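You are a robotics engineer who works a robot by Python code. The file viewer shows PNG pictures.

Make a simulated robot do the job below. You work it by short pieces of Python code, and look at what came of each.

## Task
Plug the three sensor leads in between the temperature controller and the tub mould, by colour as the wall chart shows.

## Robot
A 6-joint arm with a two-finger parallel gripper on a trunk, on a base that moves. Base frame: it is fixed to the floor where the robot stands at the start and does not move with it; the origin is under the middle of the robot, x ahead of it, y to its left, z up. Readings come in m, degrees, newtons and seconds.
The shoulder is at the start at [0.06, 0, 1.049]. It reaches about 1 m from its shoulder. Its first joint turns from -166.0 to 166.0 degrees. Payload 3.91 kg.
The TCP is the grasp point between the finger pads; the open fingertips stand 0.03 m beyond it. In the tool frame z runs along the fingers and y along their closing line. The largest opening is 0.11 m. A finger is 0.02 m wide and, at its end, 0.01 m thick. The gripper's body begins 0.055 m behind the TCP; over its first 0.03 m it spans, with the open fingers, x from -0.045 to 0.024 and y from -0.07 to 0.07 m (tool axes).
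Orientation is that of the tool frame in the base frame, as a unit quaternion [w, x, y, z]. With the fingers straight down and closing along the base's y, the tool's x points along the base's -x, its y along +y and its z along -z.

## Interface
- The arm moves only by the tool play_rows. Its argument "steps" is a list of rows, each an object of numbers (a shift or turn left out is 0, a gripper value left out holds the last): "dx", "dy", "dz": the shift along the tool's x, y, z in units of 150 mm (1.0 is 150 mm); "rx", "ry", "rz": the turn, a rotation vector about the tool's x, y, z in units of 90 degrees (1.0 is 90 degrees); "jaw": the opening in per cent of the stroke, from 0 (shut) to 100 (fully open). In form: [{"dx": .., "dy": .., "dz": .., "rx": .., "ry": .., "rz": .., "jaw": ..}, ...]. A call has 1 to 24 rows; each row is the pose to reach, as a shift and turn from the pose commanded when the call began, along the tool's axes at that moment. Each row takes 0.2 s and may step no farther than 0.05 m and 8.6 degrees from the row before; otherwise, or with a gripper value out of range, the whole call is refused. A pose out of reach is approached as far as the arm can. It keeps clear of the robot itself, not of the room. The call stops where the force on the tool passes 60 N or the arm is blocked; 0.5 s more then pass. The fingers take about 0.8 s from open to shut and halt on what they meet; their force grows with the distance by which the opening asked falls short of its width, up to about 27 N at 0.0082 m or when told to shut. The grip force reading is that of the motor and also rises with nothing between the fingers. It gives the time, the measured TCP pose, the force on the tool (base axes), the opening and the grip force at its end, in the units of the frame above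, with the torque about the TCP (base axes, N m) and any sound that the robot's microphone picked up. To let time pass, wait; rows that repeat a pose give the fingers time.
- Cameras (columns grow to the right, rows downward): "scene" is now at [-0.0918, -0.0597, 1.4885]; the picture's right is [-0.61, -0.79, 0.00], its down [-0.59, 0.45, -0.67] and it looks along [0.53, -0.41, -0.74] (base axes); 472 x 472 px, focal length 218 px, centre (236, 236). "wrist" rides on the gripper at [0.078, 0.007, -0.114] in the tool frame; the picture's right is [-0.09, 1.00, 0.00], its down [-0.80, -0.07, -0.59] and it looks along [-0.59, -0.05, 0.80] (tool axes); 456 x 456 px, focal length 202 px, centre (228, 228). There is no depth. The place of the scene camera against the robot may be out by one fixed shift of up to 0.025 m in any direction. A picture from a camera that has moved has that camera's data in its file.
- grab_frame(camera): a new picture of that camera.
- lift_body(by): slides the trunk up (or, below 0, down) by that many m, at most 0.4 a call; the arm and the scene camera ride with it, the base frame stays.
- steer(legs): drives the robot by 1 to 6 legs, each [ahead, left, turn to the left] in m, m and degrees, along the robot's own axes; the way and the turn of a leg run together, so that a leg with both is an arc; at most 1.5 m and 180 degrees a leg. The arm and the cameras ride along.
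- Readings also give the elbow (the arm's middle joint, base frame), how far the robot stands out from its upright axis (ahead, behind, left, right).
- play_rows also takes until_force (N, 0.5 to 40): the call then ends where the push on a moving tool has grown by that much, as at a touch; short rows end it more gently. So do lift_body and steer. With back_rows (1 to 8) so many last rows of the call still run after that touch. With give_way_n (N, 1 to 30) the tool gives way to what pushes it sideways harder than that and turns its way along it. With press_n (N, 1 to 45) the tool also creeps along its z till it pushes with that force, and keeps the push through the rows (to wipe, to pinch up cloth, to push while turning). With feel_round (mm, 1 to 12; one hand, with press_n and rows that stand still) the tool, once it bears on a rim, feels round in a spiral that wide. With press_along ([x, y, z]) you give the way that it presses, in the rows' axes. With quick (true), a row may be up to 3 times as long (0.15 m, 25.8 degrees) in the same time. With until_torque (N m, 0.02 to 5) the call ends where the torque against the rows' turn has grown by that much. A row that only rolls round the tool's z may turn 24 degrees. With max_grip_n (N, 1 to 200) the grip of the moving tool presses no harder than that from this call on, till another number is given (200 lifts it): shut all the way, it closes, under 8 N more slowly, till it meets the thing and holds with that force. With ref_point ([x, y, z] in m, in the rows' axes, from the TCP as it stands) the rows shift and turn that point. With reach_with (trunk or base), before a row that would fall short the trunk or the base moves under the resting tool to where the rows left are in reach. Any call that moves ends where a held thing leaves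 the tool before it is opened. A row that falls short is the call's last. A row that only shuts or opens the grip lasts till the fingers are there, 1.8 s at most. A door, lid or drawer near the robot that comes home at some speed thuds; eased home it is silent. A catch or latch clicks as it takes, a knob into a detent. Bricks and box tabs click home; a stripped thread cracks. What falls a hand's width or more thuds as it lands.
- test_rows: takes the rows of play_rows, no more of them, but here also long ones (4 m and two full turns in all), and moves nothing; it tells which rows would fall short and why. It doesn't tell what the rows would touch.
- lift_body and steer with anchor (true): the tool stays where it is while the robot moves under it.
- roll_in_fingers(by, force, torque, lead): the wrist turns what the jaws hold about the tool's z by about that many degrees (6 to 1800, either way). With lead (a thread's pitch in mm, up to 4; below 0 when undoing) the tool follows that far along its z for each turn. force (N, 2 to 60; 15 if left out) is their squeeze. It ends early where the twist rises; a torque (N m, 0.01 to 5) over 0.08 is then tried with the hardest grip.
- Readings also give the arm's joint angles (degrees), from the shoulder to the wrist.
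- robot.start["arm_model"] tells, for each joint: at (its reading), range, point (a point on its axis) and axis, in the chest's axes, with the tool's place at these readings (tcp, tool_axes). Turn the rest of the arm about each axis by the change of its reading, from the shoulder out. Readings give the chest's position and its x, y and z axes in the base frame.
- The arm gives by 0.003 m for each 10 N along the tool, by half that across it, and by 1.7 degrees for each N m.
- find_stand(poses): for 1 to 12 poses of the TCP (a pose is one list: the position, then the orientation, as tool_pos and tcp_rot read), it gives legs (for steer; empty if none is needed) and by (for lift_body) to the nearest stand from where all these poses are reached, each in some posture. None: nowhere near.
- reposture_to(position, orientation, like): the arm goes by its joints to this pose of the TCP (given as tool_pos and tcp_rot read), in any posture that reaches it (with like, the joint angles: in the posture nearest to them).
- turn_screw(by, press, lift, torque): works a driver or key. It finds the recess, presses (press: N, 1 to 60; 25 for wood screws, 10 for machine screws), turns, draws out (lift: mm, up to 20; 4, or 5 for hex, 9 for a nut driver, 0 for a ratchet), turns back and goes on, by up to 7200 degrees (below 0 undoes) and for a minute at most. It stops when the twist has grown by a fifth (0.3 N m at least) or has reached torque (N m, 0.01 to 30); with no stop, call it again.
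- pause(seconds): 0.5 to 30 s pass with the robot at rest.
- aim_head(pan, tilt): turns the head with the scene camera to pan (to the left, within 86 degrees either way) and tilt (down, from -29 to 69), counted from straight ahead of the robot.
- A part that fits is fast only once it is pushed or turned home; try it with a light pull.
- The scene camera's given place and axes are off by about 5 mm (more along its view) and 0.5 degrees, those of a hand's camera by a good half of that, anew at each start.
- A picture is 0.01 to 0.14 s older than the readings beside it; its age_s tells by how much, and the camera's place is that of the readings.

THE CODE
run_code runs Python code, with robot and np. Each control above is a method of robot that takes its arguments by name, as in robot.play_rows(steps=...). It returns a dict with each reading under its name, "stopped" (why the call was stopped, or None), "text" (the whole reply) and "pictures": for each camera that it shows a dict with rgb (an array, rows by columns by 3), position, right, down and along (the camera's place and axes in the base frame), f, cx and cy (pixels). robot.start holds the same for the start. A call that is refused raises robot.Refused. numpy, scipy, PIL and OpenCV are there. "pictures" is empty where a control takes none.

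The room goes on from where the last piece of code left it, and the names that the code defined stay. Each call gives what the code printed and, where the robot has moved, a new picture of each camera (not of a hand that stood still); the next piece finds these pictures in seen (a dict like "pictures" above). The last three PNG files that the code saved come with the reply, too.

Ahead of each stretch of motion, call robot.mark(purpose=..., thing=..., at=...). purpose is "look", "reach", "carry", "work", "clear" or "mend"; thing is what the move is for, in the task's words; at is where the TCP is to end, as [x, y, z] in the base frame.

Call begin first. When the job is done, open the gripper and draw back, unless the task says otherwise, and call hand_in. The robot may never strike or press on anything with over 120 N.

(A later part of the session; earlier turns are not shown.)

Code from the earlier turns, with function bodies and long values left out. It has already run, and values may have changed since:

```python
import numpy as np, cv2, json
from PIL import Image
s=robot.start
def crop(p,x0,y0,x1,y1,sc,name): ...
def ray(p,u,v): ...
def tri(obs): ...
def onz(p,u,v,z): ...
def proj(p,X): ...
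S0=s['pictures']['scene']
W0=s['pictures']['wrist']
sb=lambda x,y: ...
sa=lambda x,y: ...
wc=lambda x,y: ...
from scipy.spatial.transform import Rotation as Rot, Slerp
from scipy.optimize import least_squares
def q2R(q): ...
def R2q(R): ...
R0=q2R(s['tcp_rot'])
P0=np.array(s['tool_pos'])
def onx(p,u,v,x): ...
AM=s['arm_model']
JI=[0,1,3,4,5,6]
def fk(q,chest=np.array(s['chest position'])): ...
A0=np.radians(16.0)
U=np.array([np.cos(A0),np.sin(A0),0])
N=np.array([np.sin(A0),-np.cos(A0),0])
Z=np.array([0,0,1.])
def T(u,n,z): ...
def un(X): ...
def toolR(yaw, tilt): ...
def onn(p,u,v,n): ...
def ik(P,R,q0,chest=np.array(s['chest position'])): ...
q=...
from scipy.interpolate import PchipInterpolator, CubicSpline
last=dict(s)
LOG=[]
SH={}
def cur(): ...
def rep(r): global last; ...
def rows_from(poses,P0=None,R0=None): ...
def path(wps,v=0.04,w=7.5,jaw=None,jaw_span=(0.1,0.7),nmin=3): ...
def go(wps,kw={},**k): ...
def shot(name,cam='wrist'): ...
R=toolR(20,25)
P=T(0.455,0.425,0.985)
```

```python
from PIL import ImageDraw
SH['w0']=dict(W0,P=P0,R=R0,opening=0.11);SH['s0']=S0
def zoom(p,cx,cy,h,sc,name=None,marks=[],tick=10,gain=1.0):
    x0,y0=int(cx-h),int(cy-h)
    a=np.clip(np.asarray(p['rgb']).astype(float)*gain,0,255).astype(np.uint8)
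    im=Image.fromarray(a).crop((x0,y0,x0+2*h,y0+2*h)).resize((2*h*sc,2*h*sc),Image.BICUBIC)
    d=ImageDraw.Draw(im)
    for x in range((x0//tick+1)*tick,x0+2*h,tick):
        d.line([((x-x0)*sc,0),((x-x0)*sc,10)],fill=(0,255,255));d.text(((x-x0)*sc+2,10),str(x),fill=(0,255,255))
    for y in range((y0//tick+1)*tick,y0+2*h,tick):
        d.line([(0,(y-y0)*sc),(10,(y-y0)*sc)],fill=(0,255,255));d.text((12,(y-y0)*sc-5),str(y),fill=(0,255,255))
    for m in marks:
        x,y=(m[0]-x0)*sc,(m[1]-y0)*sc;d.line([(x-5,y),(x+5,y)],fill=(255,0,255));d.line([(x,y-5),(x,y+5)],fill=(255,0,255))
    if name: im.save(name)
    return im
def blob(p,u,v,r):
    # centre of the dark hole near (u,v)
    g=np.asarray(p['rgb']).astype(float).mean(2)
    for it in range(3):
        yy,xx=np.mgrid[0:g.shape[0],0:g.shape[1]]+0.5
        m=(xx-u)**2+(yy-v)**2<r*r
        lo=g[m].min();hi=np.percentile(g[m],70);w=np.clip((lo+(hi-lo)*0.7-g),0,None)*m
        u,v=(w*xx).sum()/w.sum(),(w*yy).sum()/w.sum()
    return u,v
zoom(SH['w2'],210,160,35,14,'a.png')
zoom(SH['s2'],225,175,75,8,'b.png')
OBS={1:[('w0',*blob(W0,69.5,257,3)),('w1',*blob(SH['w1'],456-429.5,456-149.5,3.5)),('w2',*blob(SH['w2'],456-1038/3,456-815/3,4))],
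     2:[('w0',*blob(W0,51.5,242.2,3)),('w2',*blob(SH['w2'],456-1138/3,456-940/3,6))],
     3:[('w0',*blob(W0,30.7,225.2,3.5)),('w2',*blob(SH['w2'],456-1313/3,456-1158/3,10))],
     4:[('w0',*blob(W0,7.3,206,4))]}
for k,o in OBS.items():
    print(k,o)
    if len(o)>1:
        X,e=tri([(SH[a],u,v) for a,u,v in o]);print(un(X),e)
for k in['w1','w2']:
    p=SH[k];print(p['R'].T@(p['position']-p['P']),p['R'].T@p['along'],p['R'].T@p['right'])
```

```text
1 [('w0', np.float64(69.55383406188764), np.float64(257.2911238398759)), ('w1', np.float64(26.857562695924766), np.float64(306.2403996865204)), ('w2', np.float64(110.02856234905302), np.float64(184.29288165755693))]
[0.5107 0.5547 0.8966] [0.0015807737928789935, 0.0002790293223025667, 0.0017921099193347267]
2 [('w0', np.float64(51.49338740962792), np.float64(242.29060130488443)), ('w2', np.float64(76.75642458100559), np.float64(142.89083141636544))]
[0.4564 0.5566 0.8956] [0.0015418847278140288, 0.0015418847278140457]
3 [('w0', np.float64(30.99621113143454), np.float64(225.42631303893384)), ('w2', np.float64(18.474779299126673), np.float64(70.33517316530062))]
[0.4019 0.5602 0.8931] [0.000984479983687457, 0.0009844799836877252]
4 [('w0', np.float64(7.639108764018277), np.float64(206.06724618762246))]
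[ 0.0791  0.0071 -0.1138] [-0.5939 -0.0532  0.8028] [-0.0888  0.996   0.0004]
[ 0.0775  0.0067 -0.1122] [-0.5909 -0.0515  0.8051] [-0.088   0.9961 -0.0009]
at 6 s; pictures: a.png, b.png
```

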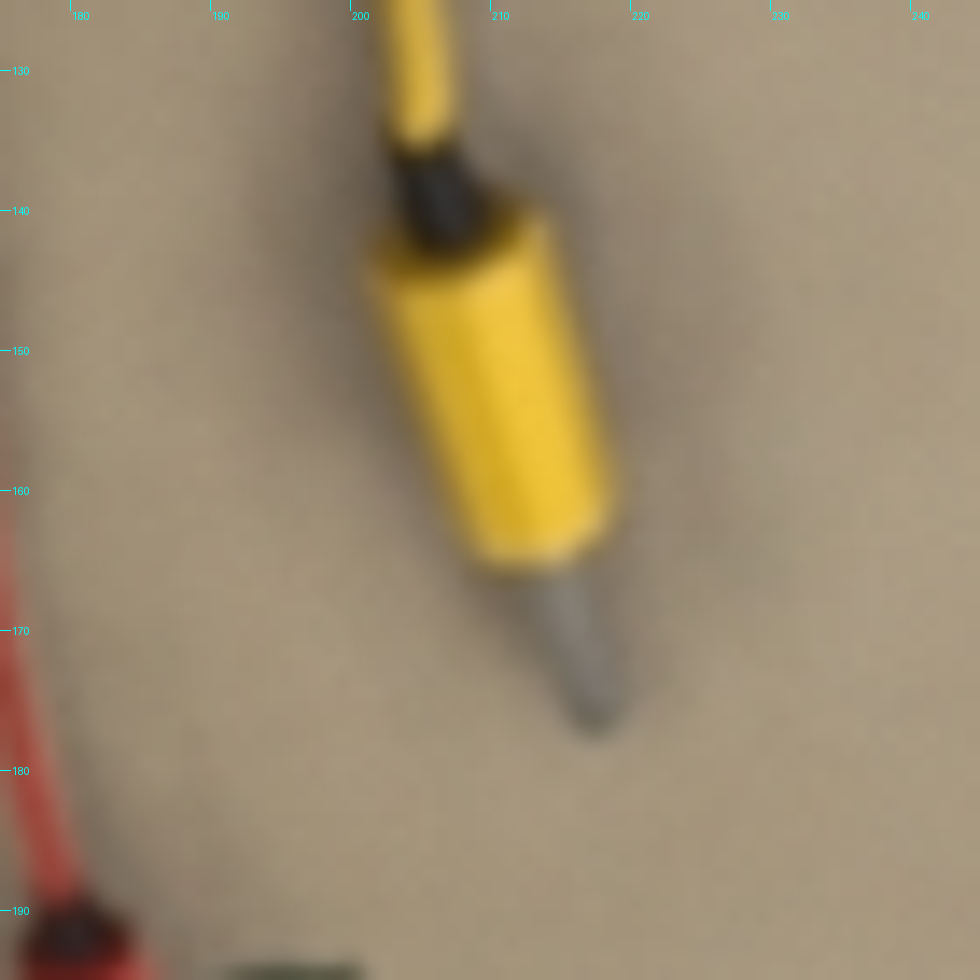

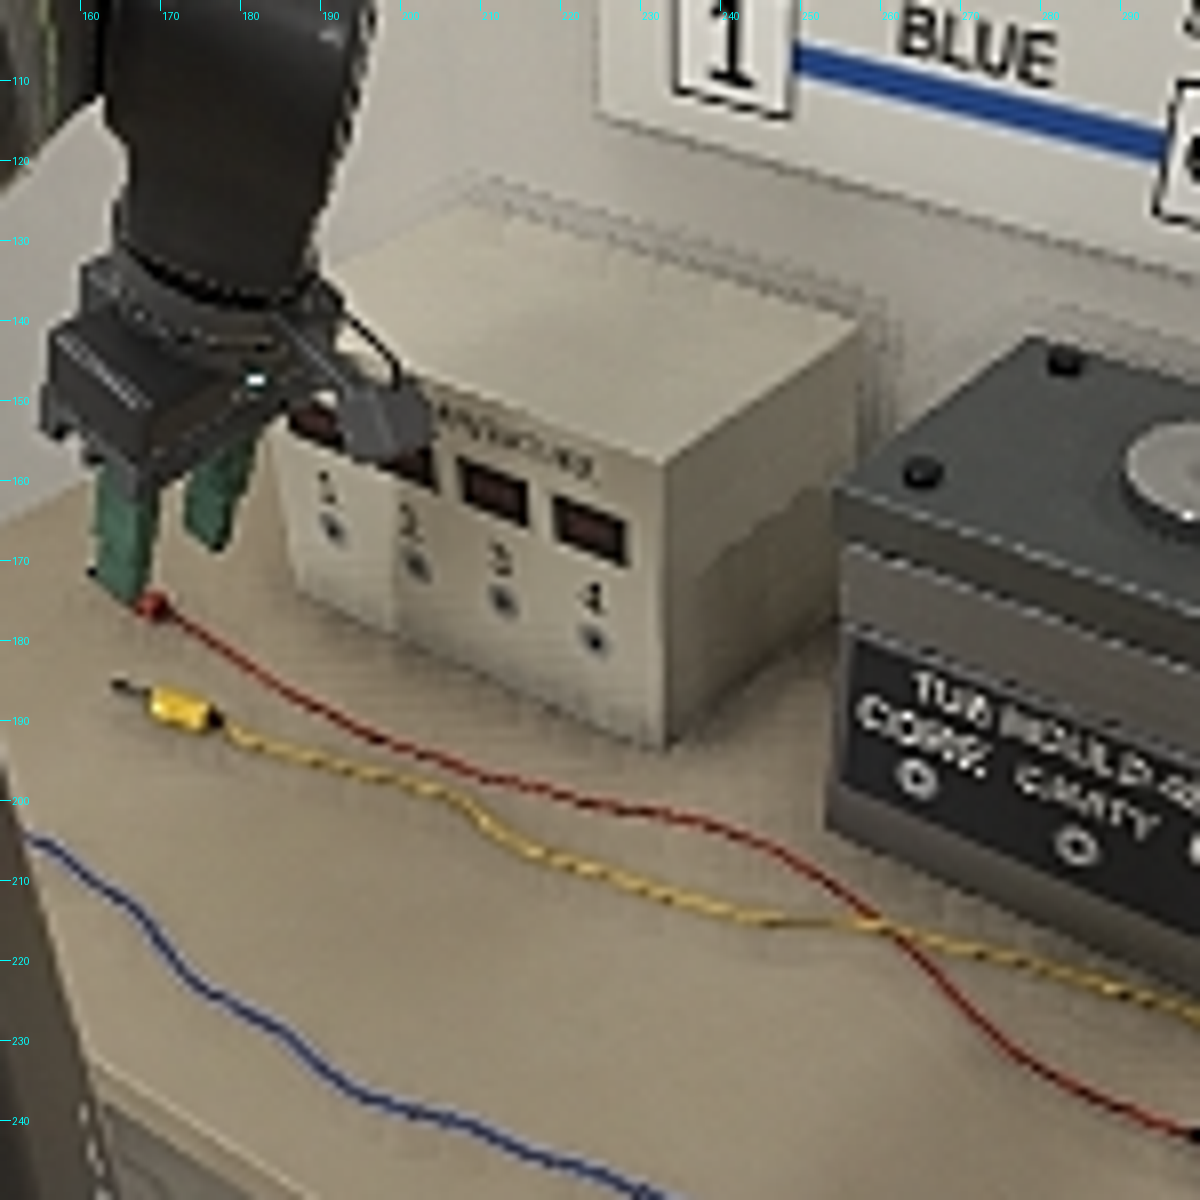

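```python
def sheet(items,name,cols=2):
    w,h=items[0].size;rows=(len(items)+cols-1)//cols
    im=Image.new('RGB',(w*cols,h*rows))
    for i,a in enumerate(items): im.paste(a.resize((w,h)),((i%cols)*w,(i//cols)*h))
    im.save(name)
sheet([zoom(SH['w0'],50,260,50,7),zoom(SH['w1'],50,295,50,7),zoom(SH['w2'],90,210,50,7),zoom(SH['w0'],150,230,50,7)],'a.png')
sheet([zoom(SH['w0'],152,208,20,16,gain=1.3,tick=5),zoom(SH['w0'],306,196,20,16,gain=1.3,tick=5),zoom(SH['w2'],195,205,20,16,gain=1.3,tick=5),zoom(SH['w2'],262,200,20,16,gain=1.3,tick=5)],'b.png')
for uv in [(105,280),(157,277),(291,269),(349,265)]:
    print(blob(SH['w2'],*uv,8),blob(SH['w0'],*uv,8))
```

```text
(np.float64(105.62489408470769), np.float64(280.3191703609102)) (np.float64(105.2497277676951), np.float64(279.95263157894743))
(np.float64(157.66991255961844), np.float64(277.29484631690514)) (np.float64(157.03616321794627), np.float64(276.62125314252563))
(np.float64(289.91483516483515), np.float64(268.8108320251177)) (np.float64(289.9366108443239), np.float64(268.48033599296883))
(np.float64(347.36624334289235), np.float64(264.96272019664076)) (np.float64(347.6363122171945), np.float64(264.69551282051276))
at 6 s; pictures: a.png, b.png
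```

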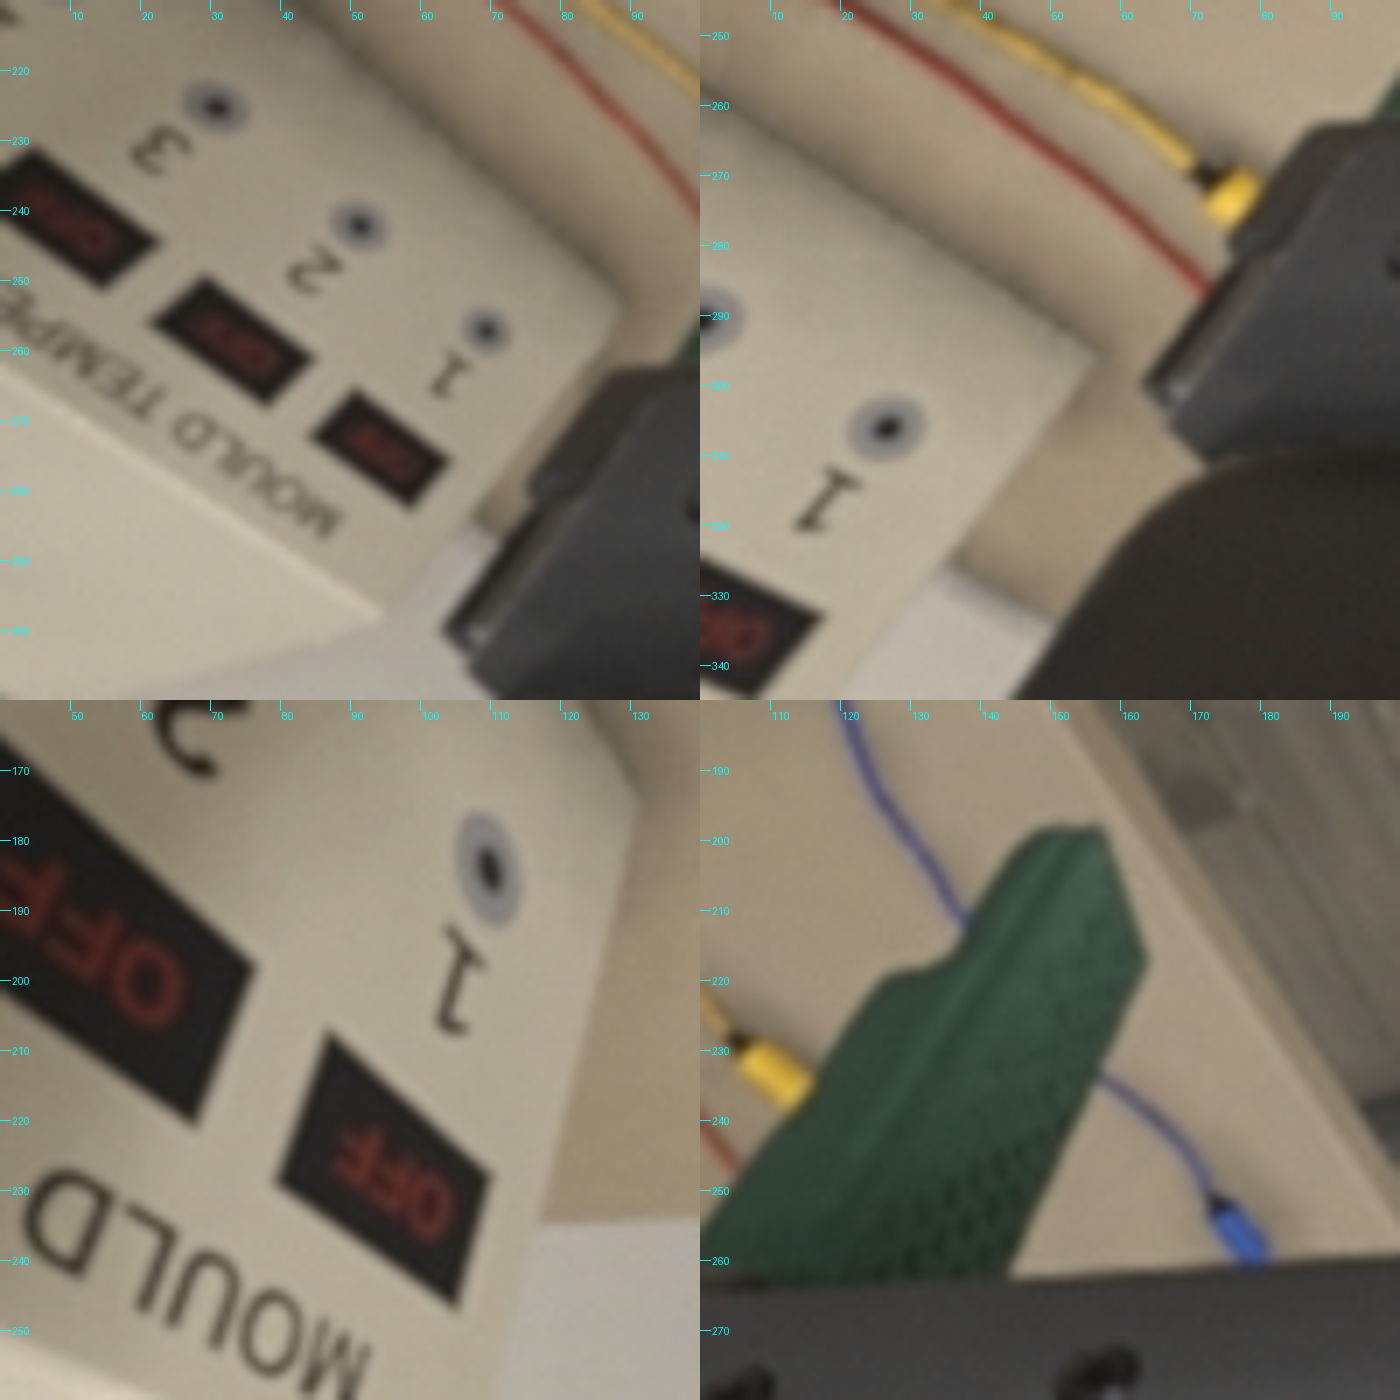

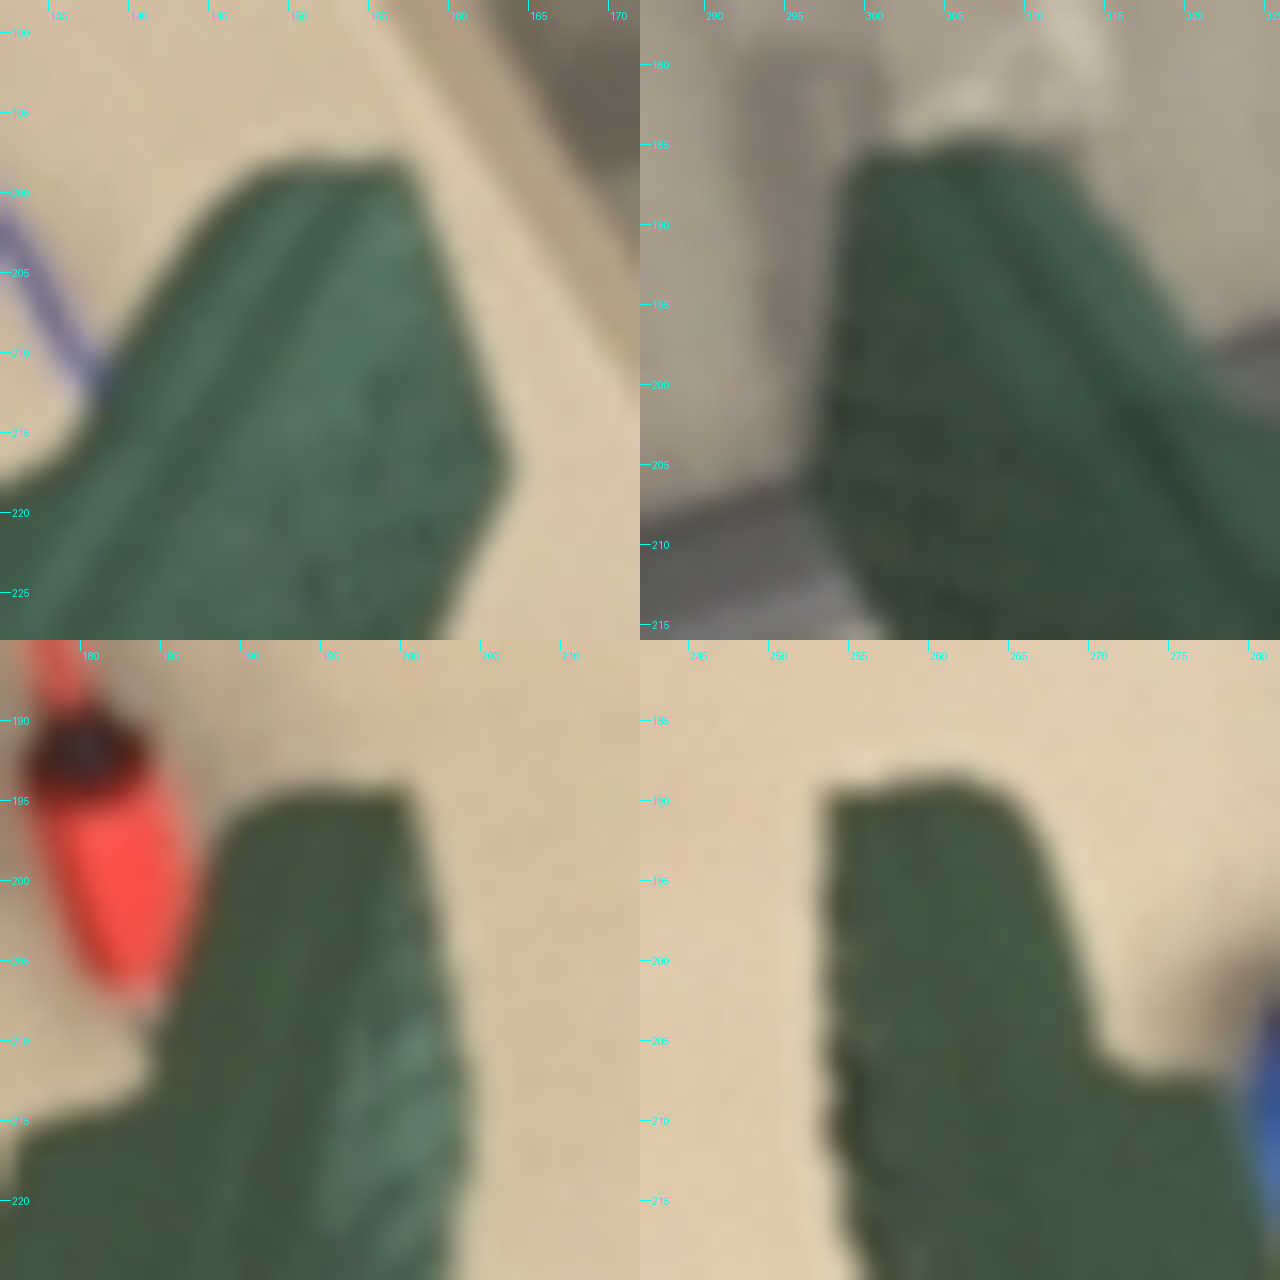

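```python
PT={}  # name -> list of (shot,u,v)
for k,o in OBS.items(): PT['s%d'%k]=list(o)
PT['d1a']=[('w0',64.6,275.6),('w1',17.9,333.0),('w2',110.4,227.6)]
PT['d1b']=[('w0',58.8,283.0),('w2',105.4,247.3)]
PT['d1c']=[('w0',44.0,272.2),('w2',79.0,228.8)]
PT['d1d']=[('w0',50.7,265.3),('w2',86.9,206.8)]
PT['d2a']=[('w0',45.2,261.0),('w2',76.8,197.8)]
PT['d2b']=[('w0',38.4,268.3),('w2',68.0,221.2)]
PT['cbl']=[('w0',89.2,253.2),('w1',57.3,295.6),('w2',131.2,174.0)]
PT['yLt']=[('w0',104.3,228.0),('w1',70.9,269.3),('w2',205.2,136.0)]
FING=[(0.1101,-1,1,157.6,197.8),(0.1101,-1,-1,164.3,217.3),(0.1101,1,1,299.0,185.4),(0.1101,1,-1,296.5,206.3),(0.0397,-1,1,200.8,194.0),(0.0397,1,1,253.4,189.3)]
SCR=[((105.4,280.1),(347.5,264.8)),((157.3,277.0),(289.9,268.6))]
def camR(p):
    M=np.c_[p['right'],p['down'],p['along']];u,_,vt=np.linalg.svd(M);return u@vt
def mount_nom():
    W=[p for k,p in SH.items() if k[0]=='w']
    t=np.mean([p['R'].T@(p['position']-p['P']) for p in W],0)
    r=Rot.from_matrix(np.array([p['R'].T@camR(p) for p in W])).mean().as_matrix()
    return t,r
F_=202.1
def mk(pos,Rc): return dict(position=pos,right=Rc[:,0],down=Rc[:,1],along=Rc[:,2],f=F_,cx=228,cy=228)
def BA(verbose=True):
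    global MT,MR,DT,DR,X3,TC,FW,DS
    MT,MR=mount_nom()
    names=[k for k in PT if len(PT[k])>1];shots=sorted({o[0] for k in names for o in PT[k]})
    X0=[tri([(SH[a],u,v) for a,u,v in PT[k]])[0] for k in names]
    x0=np.r_[np.zeros(6),0.009,0.03,0,0.046,0.021,0.018,-0.063,np.zeros(6*len(shots)),np.ravel(X0)]
    def f(x,det=False):
        dt,dr=x[:3],Rot.from_rotvec(x[3:6]).as_matrix();r=list(dt/0.003)+list(x[3:6]/np.radians(0.35))
        tc=mk(MT+MR@dt,MR@dr);a,zt_,do=x[6:9]
        r+=[(a-0.0095)/0.001,(zt_-0.03)/0.0007,do/0.0007]
        for o,sy,sx,u,v in FING: r+=list((proj(tc,[sx*a,sy*(o/2+do),zt_])-[u,v])/0.4)
        for (l,rr),y in zip(SCR,x[9:11]):
            r+=list((proj(tc,[x[11],-y,x[12]])-l)/1.0)+list((proj(tc,[x[11],y,x[12]])-rr)/1.0)
        r+=[(x[11]-0.02)/0.005]
        cams={}
        for i,k in enumerate(shots):
            e=x[13+6*i:19+6*i];Rc=camR(SH[k]);r+=list(e[:3]/0.0005)+list(e[3:]/np.radians(0.1))
            cams[k]=mk(SH[k]['position']+Rc@dt+e[:3],Rc@dr@Rot.from_rotvec(e[3:]).as_matrix())
        XX=x[13+6*len(shots):].reshape(-1,3);D={}
        for k,X in zip(names,XX):
            e=[(proj(cams[a_],X)-[u,v]) for a_,u,v in PT[k]];D[k]=(X,np.abs(e).max(1))
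            r+=list(np.ravel(e)/0.35)
        d=dict(zip(names,XX))
        for grp in LEVEL:
            g=[d[k][2] for k in grp if k in d]
            if len(g)>1: r+=list((np.array(g)-np.mean(g))/0.0002)
        for grp in PLUMB:
            if all(k in d for k in grp): r+=list((d[grp[0]][:2]-d[grp[1]][:2])/0.0002)
        return (D,cams) if det else np.array(r)
    r=least_squares(f,x0,x_scale=0.001,loss='soft_l1',f_scale=2);x=r.x
    DT,DR=x[:3],Rot.from_rotvec(x[3:6]).as_matrix();TC=mk(MT+MR@DT,MR@DR);FW=x[6:9]
    D,DS=f(x,True);X3={k:v[0] for k,v in D.items()}
    print('cost',round(r.cost,1),'mount nom',MT,'shift(tool)',MR@DT,'rot',np.degrees(x[3:6]),'finger',FW)
    if verbose:
        for k,v in D.items(): print(k,un(v[0]),np.round(v[1],1))
LEVEL=[['s1','s2','s3','s4'],['d1a','d1d','d2a'],['d1b','d1c','d2b']];PLUMB=[('d1a','d1b'),('d1c','d1d'),('d2a','d2b')]
def cc(p):
    Rc=camR(p);return dict(mk(p['position']+Rc@DT,Rc@DR),rgb=p['rgb'])
BA()
c=cc(SH['w2'])
for z in(0.852,0.858):
    print([un(onz(c,*uv,z)) for uv in[(205.2,136),(207.4,142),(213.6,162.3),(217.6,176.5),(201.4,144),(213.8,140.5)]])
```

```text
cost 10.0 mount nom [ 0.078   0.0074 -0.1131] shift(tool) [ 0.0032  0.0002 -0.0014] rot [-0.2808 -0.2032  0.2589] finger [0.0094 0.0299 0.0008]
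s1 [0.5057 0.5544 0.9001] [0.1 0.1 0. ]
s2 [0.451  0.5546 0.9001] [0. 0.]
s3 [0.3963 0.5548 0.9001] [0.1 0. ]
d1a [0.5257 0.5542 0.9444] [0.1 0.2 0.2]
d1b [0.5258 0.5542 0.9673] [0.3 0.2]
d1c [0.4852 0.5545 0.9672] [0.5 0.2]
d1d [0.4852 0.5545 0.9444] [0.4 0.2]
d2a [0.4714 0.5544 0.9444] [0.4 0.1]
d2b [0.4714 0.5544 0.9673] [0.2 0.3]
cbl [0.5406 0.5551 0.8519] [0.4 0.3 0. ]
yLt [0.4814 0.4461 0.8573] [0.1 0.3 0.2]
[array([0.4862, 0.4468, 0.852 ]), array([0.4944, 0.4452, 0.852 ]), array([0.5262, 0.4404, 0.852 ]), array([0.5533, 0.4367, 0.852 ]), array([0.4968, 0.4526, 0.852 ]), array([0.4927, 0.4375, 0.852 ])]
[array([0.4817, 0.4462, 0.858 ]), array([0.4896, 0.4446, 0.858 ]), array([0.5205, 0.44  , 0.858 ]), array([0.5468, 0.4364, 0.858 ]), array([0.492 , 0.4518, 0.858 ]), array([0.4879, 0.4372, 0.858 ])]
at 6 s; pictures: none, as the robot has not moved
```

```python
TILT=25
def poseG(G,yaw,tilt=TILT):
    R=toolR(yaw,tilt);return (np.array(G)-R[:,2]*0.03,R)
def curG():
    P,R=cur();return P+R[:,2]*0.03
def mark(purpose,thing,P): robot.mark(purpose=purpose,thing=thing,at=[round(float(x),4) for x in P])
G=T(0.5055,0.4423,0.855)
mark('reach','yellow lead, controller-end plug',poseG(G,24.2)[0])
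go([poseG(G+Z*0.028,24.2)],v=0.03,jaw=0.036)
p=shot('w3')
zoom(p,225,190,50,10,'a.png')
zoom(p,80,230,80,7,'b.png',marks=[proj(cc(p),X3[k]) for k in X3])
print({k:np.round(proj(cc(p),X3[k]),1) for k in X3})
```

```text
t 7.2 stop None tcp(un) [0.4925 0.4409 0.9105] yaw 24.2 tilt 24.6 F(un) [-0.2615  0.5492  0.1   ] T [-0.02, -0.01, -0.01] open 0.0356 0.1 q [29.2, 39.4, 0.0, 67.9, 22.8, 59.2, -62.9] {}
{'s1': array([ 75.9, 221.1]), 's2': array([ 10.2, 165.7]), 's3': array([-172.4,   11.8]), 'd1a': array([ 73. , 288.1]), 'd1b': array([ 61.8, 323. ]), 'd1c': array([  6.3, 317.1]), 'd1d': array([ 26.8, 271.7]), 'd2a': array([  3.9, 263.4]), 'd2b': array([-22.2, 314.3]), 'cbl': array([111.7, 197.7]), 'yLt': array([221.8, 157.1])}
at 7 s; pictures: scene, wrist, a.png, b.png
```

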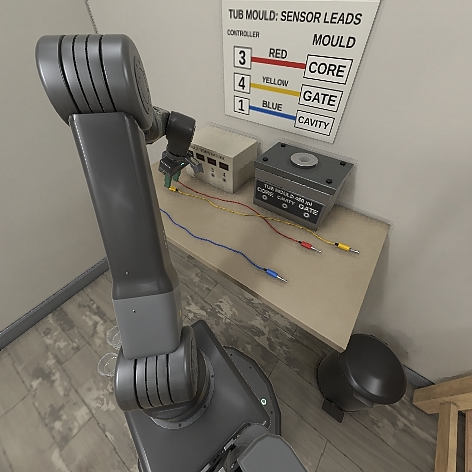

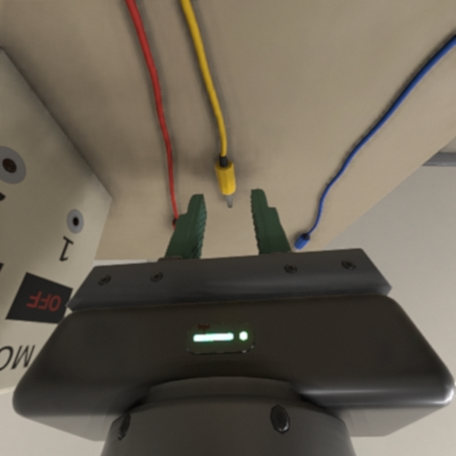

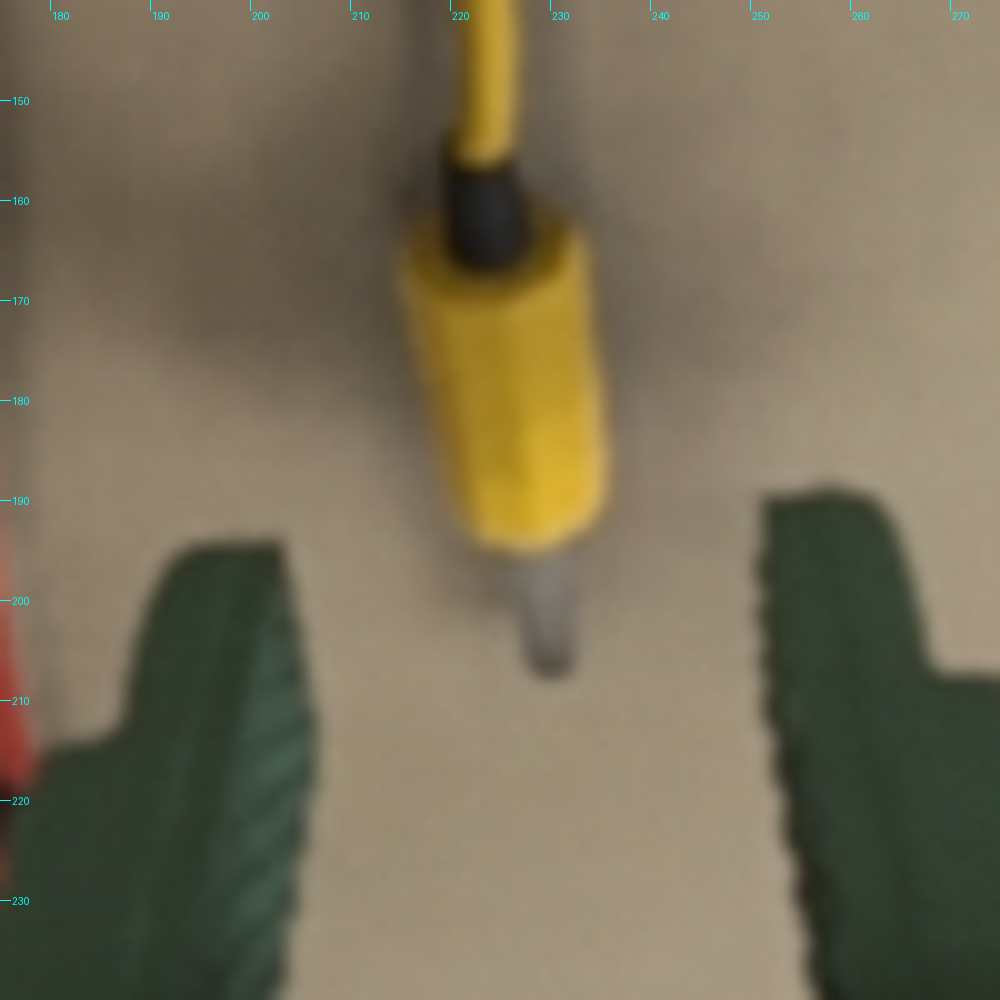

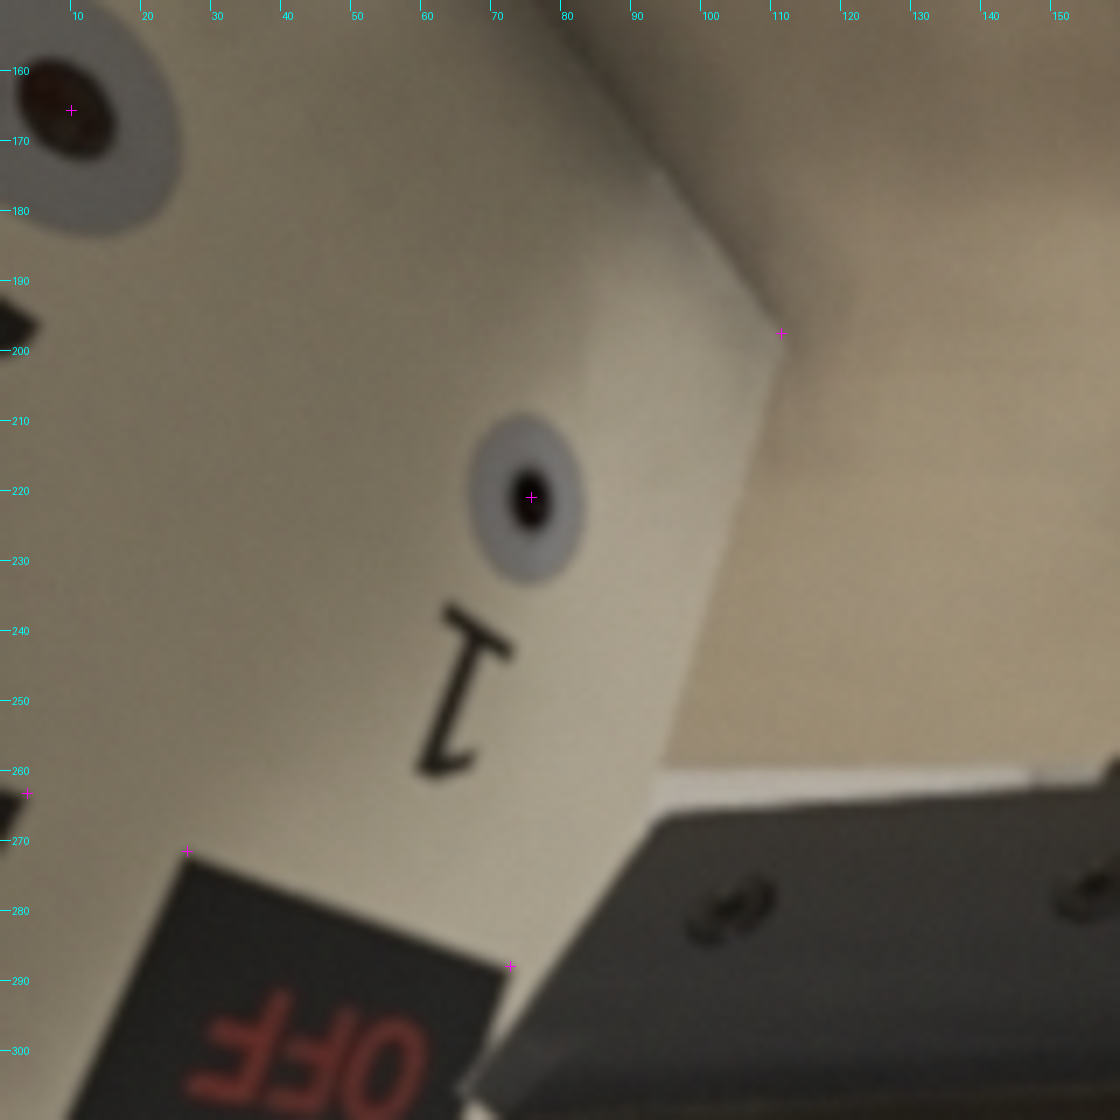

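```python
p=SH['w3']
PT['s1'].append(('w3',*blob(p,75.8,221.3,6)));PT['s2'].append(('w3',*blob(p,9.5,165.5,9.4)))
PT['d1a'].append(('w3',73.3,288.5));PT['d1d'].append(('w3',26.6,271.8));PT['cbl'].append(('w3',112.2,197.8))
PT['yLr']=[('w2',207.4,142),('w3',224,164.5)]
BA()
def plugwire(c,B,d,r=0.0072,L=0.031,Lp=0.026,rp=0.003):
    # B: centre of the body's front face, d: pin direction
    a=np.cross(Z,d);a/=np.linalg.norm(a);b=np.cross(d,a);m=[]
    for t in np.linspace(0,2*np.pi,12,endpoint=False):
        e=np.cos(t)*a+np.sin(t)*b
        m+=[proj(c,B+r*e),proj(c,B-L*d+r*e)]
    m+=[proj(c,B+Lp*d),proj(c,B+(Lp-0.003)*d+rp*a),proj(c,B+(Lp-0.003)*d-rp*a)]
    return m
c3=cc(p);c2=cc(SH['w2'])
for z in(0.857,0.858):
    print([un(onz(c3,*uv,z)) for uv in[(224,164.5),(228.7,188.5),(230,206.5),(215,166.5),(233.4,163),(227.2,204),(232.6,203.6)]])
def dirv(yaw): return np.array([np.cos(np.radians(yaw)),np.sin(np.radians(yaw)),0])
B=T(0.5205,0.4395,0.8575);d=dirv(24.2)
sheet([zoom(p,226,182,32,11,marks=plugwire(c3,B,d)),zoom(SH['w2'],212,158,32,11,marks=plugwire(c2,B,d))],'a.png')
```

```text
cost 11.2 mount nom [ 0.0782  0.007  -0.1131] shift(tool) [ 0.0029  0.0008 -0.0014] rot [-0.2348 -0.2541  0.2617] finger [0.0094 0.0299 0.0008]
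s1 [0.505  0.5534 0.9008] [0.1 0.1 0.1 0.1]
s2 [0.4504 0.5536 0.9008] [0.1 0.1 0.1]
s3 [0.3959 0.5537 0.9008] [0.1 0. ]
d1a [0.5251 0.5531 0.9448] [0.2 0.3 0.3 0.1]
d1b [0.5252 0.5531 0.9676] [0.3 0.1]
d1c [0.4847 0.5535 0.9676] [0.4 0.1]
d1d [0.4847 0.5535 0.9447] [0.5 0.1 0.1]
d2a [0.4709 0.5534 0.9448] [0.4 0.1]
d2b [0.471  0.5534 0.9677] [0.2 0.3]
cbl [0.5397 0.5538 0.8527] [0.4 0.3 0.2 0.1]
yLt [0.4809 0.4455 0.8578] [0.2 0.3 0.2]
yLr [0.4896 0.4438 0.857 ] [0.1 0.1]
[array([0.4893, 0.4436, 0.857 ]), array([0.519 , 0.4381, 0.857 ]), array([0.5484, 0.435 , 0.857 ]), array([0.4916, 0.4509, 0.857 ]), array([0.4876, 0.4362, 0.857 ]), array([0.5438, 0.4382, 0.857 ]), array([0.5431, 0.4326, 0.857 ])]
[array([0.4884, 0.4437, 0.858 ]), array([0.5178, 0.4382, 0.858 ]), array([0.5469, 0.4351, 0.858 ]), array([0.4907, 0.4509, 0.858 ]), array([0.4866, 0.4363, 0.858 ]), array([0.5424, 0.4383, 0.858 ]), array([0.5417, 0.4328, 0.858 ])]
at 7 s; pictures: a.png
```

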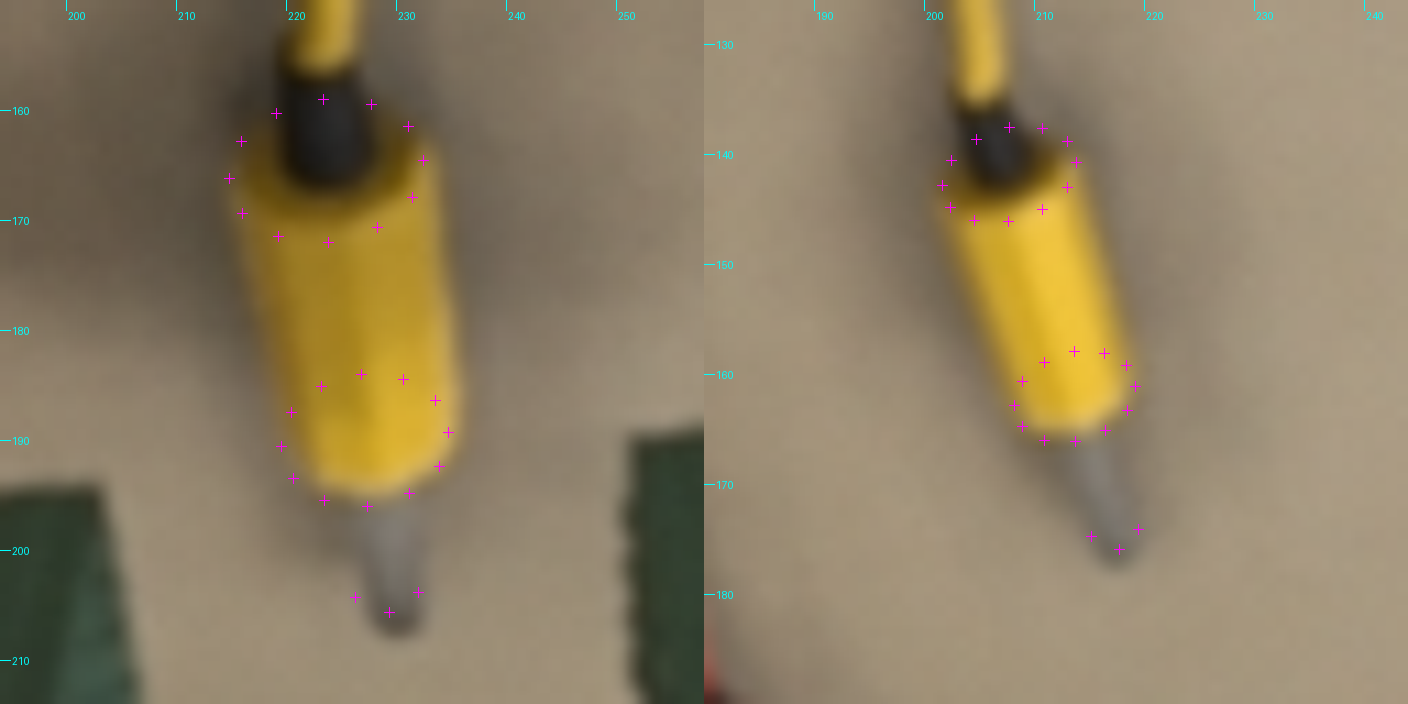

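```python
def campose(p):
    R=camR(p)@MR.T;return p['position']-R@MT,R
def sync(p):
    # use the pose that goes with the picture as the present one
    P,R=campose(p);print('pose diff',un(P-np.array(last['tool_pos']))*1000,np.degrees(Rot.from_matrix(R@cur()[1].T).as_rotvec()))
    last['tool_pos']=list(P);last['tcp_rot']=R2q(R)
sync(SH['w3'])
G=T(0.5037,0.4415,0.8555)
mark('reach','yellow lead, controller-end plug',poseG(G,24.4)[0])
go([poseG(G,24.4)],v=0.008,kw=dict(until_force=6))
print(un(curG()))
rep(robot.play_rows(steps=[dict(jaw=0)]))
p=shot('w4')
zoom(p,228,208,40,14,'a.png')
```

```text
pose diff [-0.2003  1.1989 -0.1597] [ 0.0216  0.014  -0.0611]
t 8.8 stop None tcp(un) [0.4939 0.4446 0.8813] yaw 24.6 tilt 25.1 F(un) [-0.4128  0.7139  0.8   ] T [-0.02, -0.02, 0.02] open 0.0356 0.0 q [29.6, 41.6, 0.0, 68.9, 24.4, 56.7, -65.5] {}
[0.5065 0.4426 0.8541]
t 10.0 stop None tcp(un) [0.494  0.4447 0.881 ] yaw 24.7 tilt 25.1 F(un) [-0.8786 -0.564   0.2   ] T [-0.02, -0.04, -0.02] open 0.0133 27.1 q [29.6, 41.7, 0.0, 68.9, 24.4, 56.8, -65.4] {}
at 10 s; pictures: scene, wrist, a.png
```

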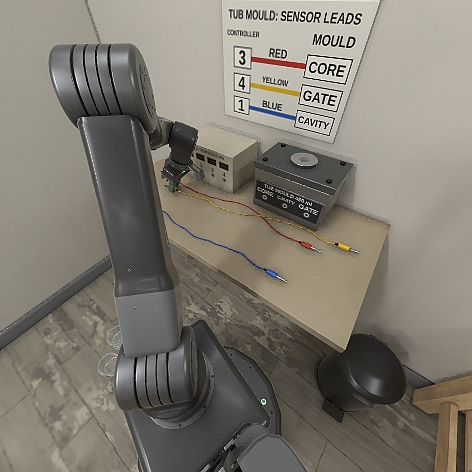

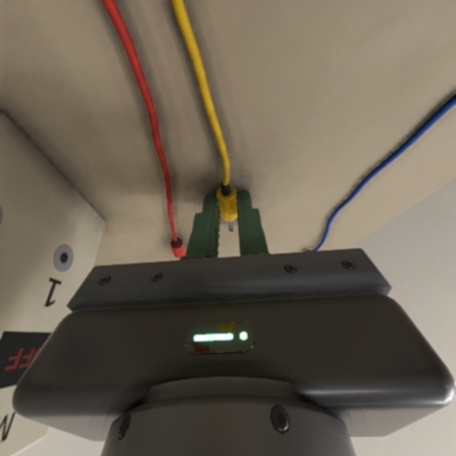

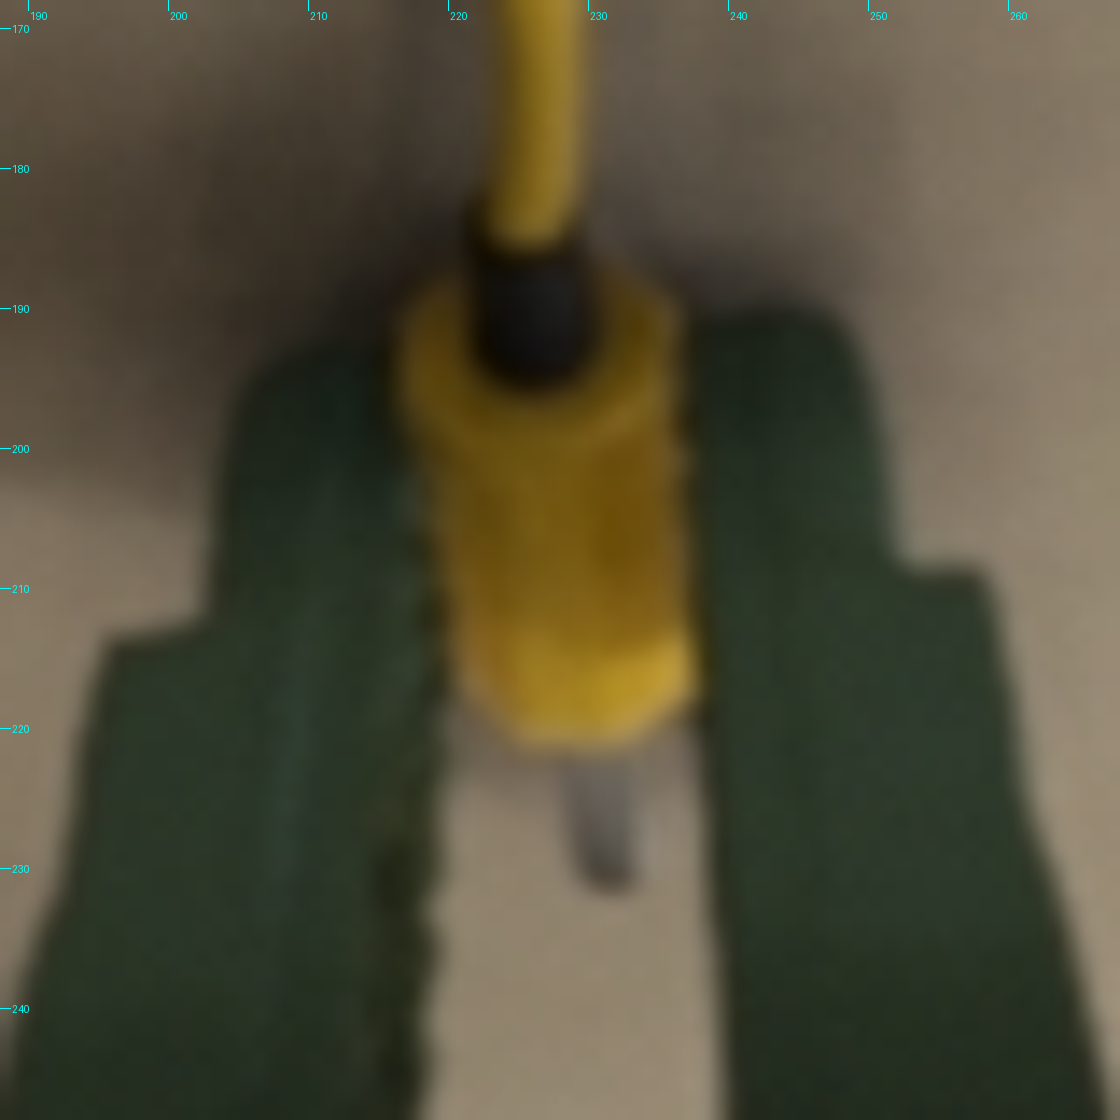

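```python
p=SH['w4'];c=cc(p);Pc,Rc=campose(p)
print('G cam',un(Pc+Rc[:,2]*0.03),'G read',un(curG()))
print('s1',proj(c,X3['s1']),blob(p,63.5,257.5,7))
for z in (0.857,):
    pts=[onz(c,*uv,z) for uv in[(226.3,193.3),(231.4,230.7)]]
    print([un(x) for x in pts],np.linalg.norm(pts[1]-pts[0]),[Rc.T@(x-Pc) for x in pts])
d=(pts[1]-pts[0]);d/=np.linalg.norm(d);print(np.degrees(np.arctan2(d[1],d[0])))
zoom(p,228,208,40,14,'a.png',marks=plugwire(c,pts[0]+0.03*d,d,r=0.0072,L=0.03,Lp=0.03,rp=0.003))
# rebuild the commanded pose from the moves so far
def H(P,R): M=np.eye(4);M[:3,:3]=R;M[:3,3]=P;return M
def Hr(r): return H(np.array(r['tool_pos']),q2R(r['tcp_rot']))
C=H(np.array([0.3863,0.0422,1.019]),toolR(0,0))
def show(C,r):
    M=Hr(r);print(un(M[:3,3]-C[:3,3])*1000,np.degrees(Rot.from_matrix(M[:3,:3]@C[:3,:3].T).as_rotvec()))
show(C,LOG[0])
C=C@np.linalg.inv(Hr(LOG[0]))@H(T(0.455,0.425,0.985),toolR(20,25));show(C,LOG[1])
C=C@np.linalg.inv(Hr(LOG[1]))@H(*poseG(T(0.5055,0.4423,0.883),24.2));show(C,LOG[2])
C=C@np.linalg.inv(Hr(LOG[2]))@H(*poseG(T(0.5037,0.4415,0.8555),24.4));show(C,LOG[3]);show(C,LOG[4])
for r in LOG:
    P_,R_,_=fk(r['joint angles'],np.array(r['chest position']));print(un(P_-np.array(r['tool_pos']))*1000,r['chest position'],r['chest axes'][2])
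```

```text
G cam [0.5048 0.4416 0.8554] G read [0.5065 0.4426 0.8538]
s1 [ 63.4631 257.818 ] (np.float64(64.0584641375125), np.float64(257.73239679181216))
[array([0.4913, 0.4439, 0.857 ]), array([0.5519, 0.4352, 0.857 ])] 0.06125018829919244 [array([ 0.0117, -0.0002,  0.0228]), array([-0.0438, -0.0007,  0.0487])]
24.199435781249804
[ 0.5358 -0.0544 -0.2   ] [0.     0.1146 0.    ]
[-0.4215  0.0651  0.9645] [ 0.0968 -0.0901 -0.0473]
[-0.8981 -1.9594  1.1696] [-0.2132  0.1639 -0.1231]
[ 1.7335 -0.6793 -0.2121] [0.0047 0.1533 0.1197]
[ 1.8021 -0.5556 -0.5121] [0.1139 0.177  0.1441]
[-1.068   0.0441  0.8953] [-0.0, 0.0, 0.9117] [0.0002, 0.0001, 1.0]
[-0.431   0.2131  0.3101] [0.0006, -0.001, 0.9122] [0.0009, -0.0009, 1.0]
[-0.3824  1.0625  0.9209] [0.0008, -0.0011, 0.9122] [0.0011, -0.001, 1.0]
[-1.4154  0.6112  2.1039] [0.0009, -0.0012, 0.9122] [0.0012, -0.001, 1.0]
[-1.7018  0.1489  1.2787] [0.0009, -0.0012, 0.9122] [0.0012, -0.0011, 1.0]
at 10 s; pictures: a.png
```

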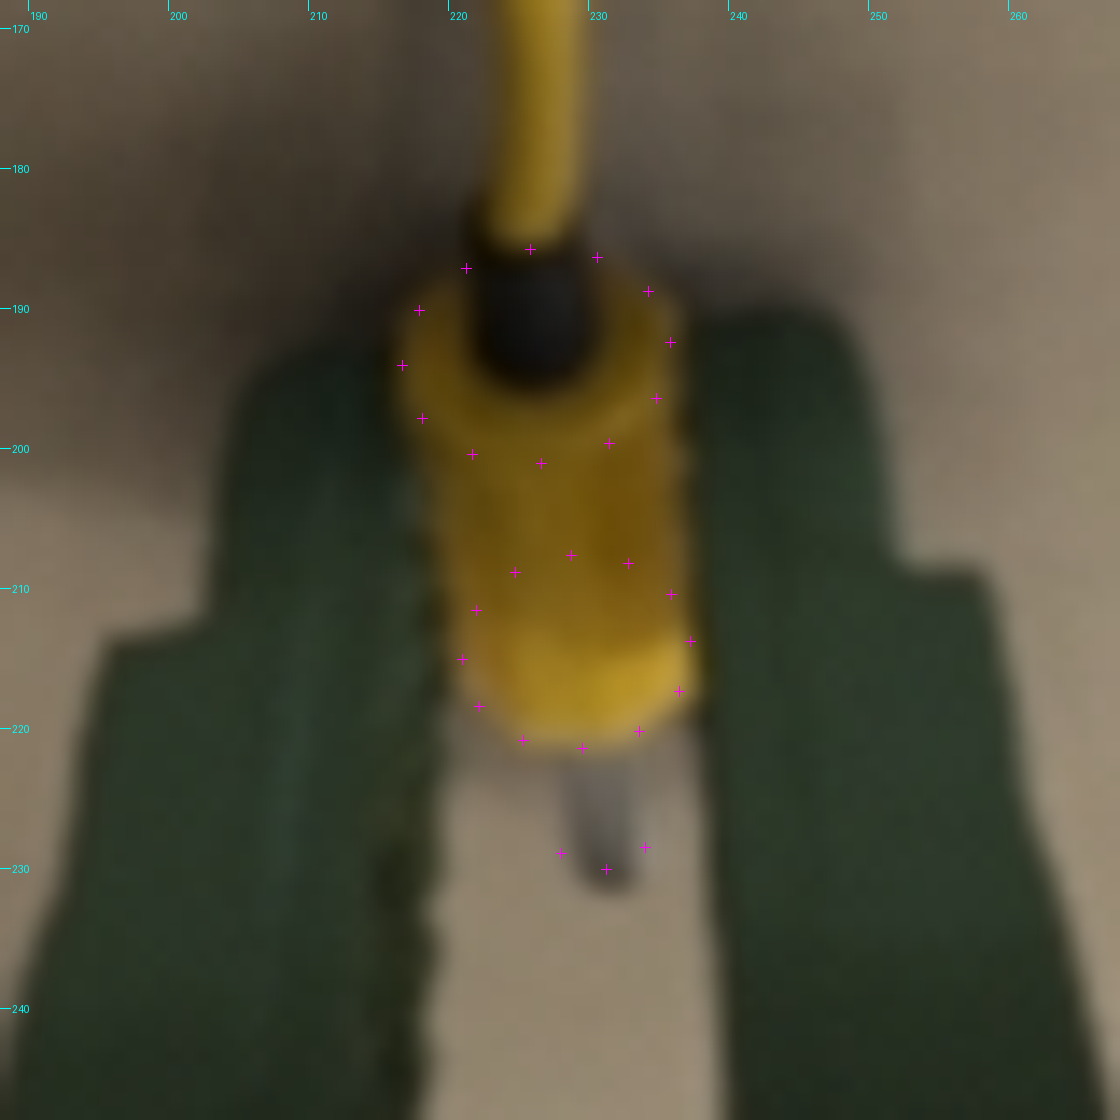

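```python
NS=[4]
def look():
    NS[0]+=1;k='w%d'%NS[0];p=shot(k);P,R=campose(p)
    globals()['last']=dict(last,tool_pos=list(P),tcp_rot=R2q(R))
    print(k,'G',un(curG()),'yaw %.2f tilt %.2f'%(np.degrees(np.arctan2(-R[0,1],R[1,1])),np.degrees(np.arccos(-R[2,2]))),'roll %.2f'%np.degrees(R[2,1]))
    return p
TIP=np.array([-0.0435,-0.0005,0.0487])
def poseT(tip,yaw=-74,tilt=TILT):
    R=toolR(yaw,tilt);return (np.array(tip)-R@TIP,R)
last=dict(last,tool_pos=list(Pc),tcp_rot=R2q(Rc))
S4=T(0.3413,0.5538,0.9008)
end=poseT(S4-N*0.015)
mark('carry','yellow lead, plug to controller socket 4',end[0])
go([poseG(T(0.497,0.440,0.885),20),poseG(T(0.41,0.44,0.908),-35),poseT(S4-N*0.04,-72),end],v=0.035)
p=look();c=cc(p);P,R=cur()
zoom(p,228,215,40,14,'a.png',marks=[proj(c,S4),proj(c,P+R@TIP)])
print(proj(c,S4),proj(c,P+R@TIP),un(P+R@TIP))
```

```text
t 13.7 stop None tcp(un) [0.3426 0.4784 0.9261] yaw -74.1 tilt 25.2 F(un) [-0.5909  0.2467 -0.1   ] T [0.0, 0.02, -0.04] open 0.0134 26.9 q [29.5, 29.2, 0.0, 90.9, -25.4, 44.4, 60.5] {}
w5 G [0.3419 0.492  0.8995] yaw -74.12 tilt 25.14 roll -0.22
[232.549  236.3921] [231.6064 230.4573] [0.3413 0.5393 0.9011]
at 14 s; pictures: scene, wrist, a.png
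```

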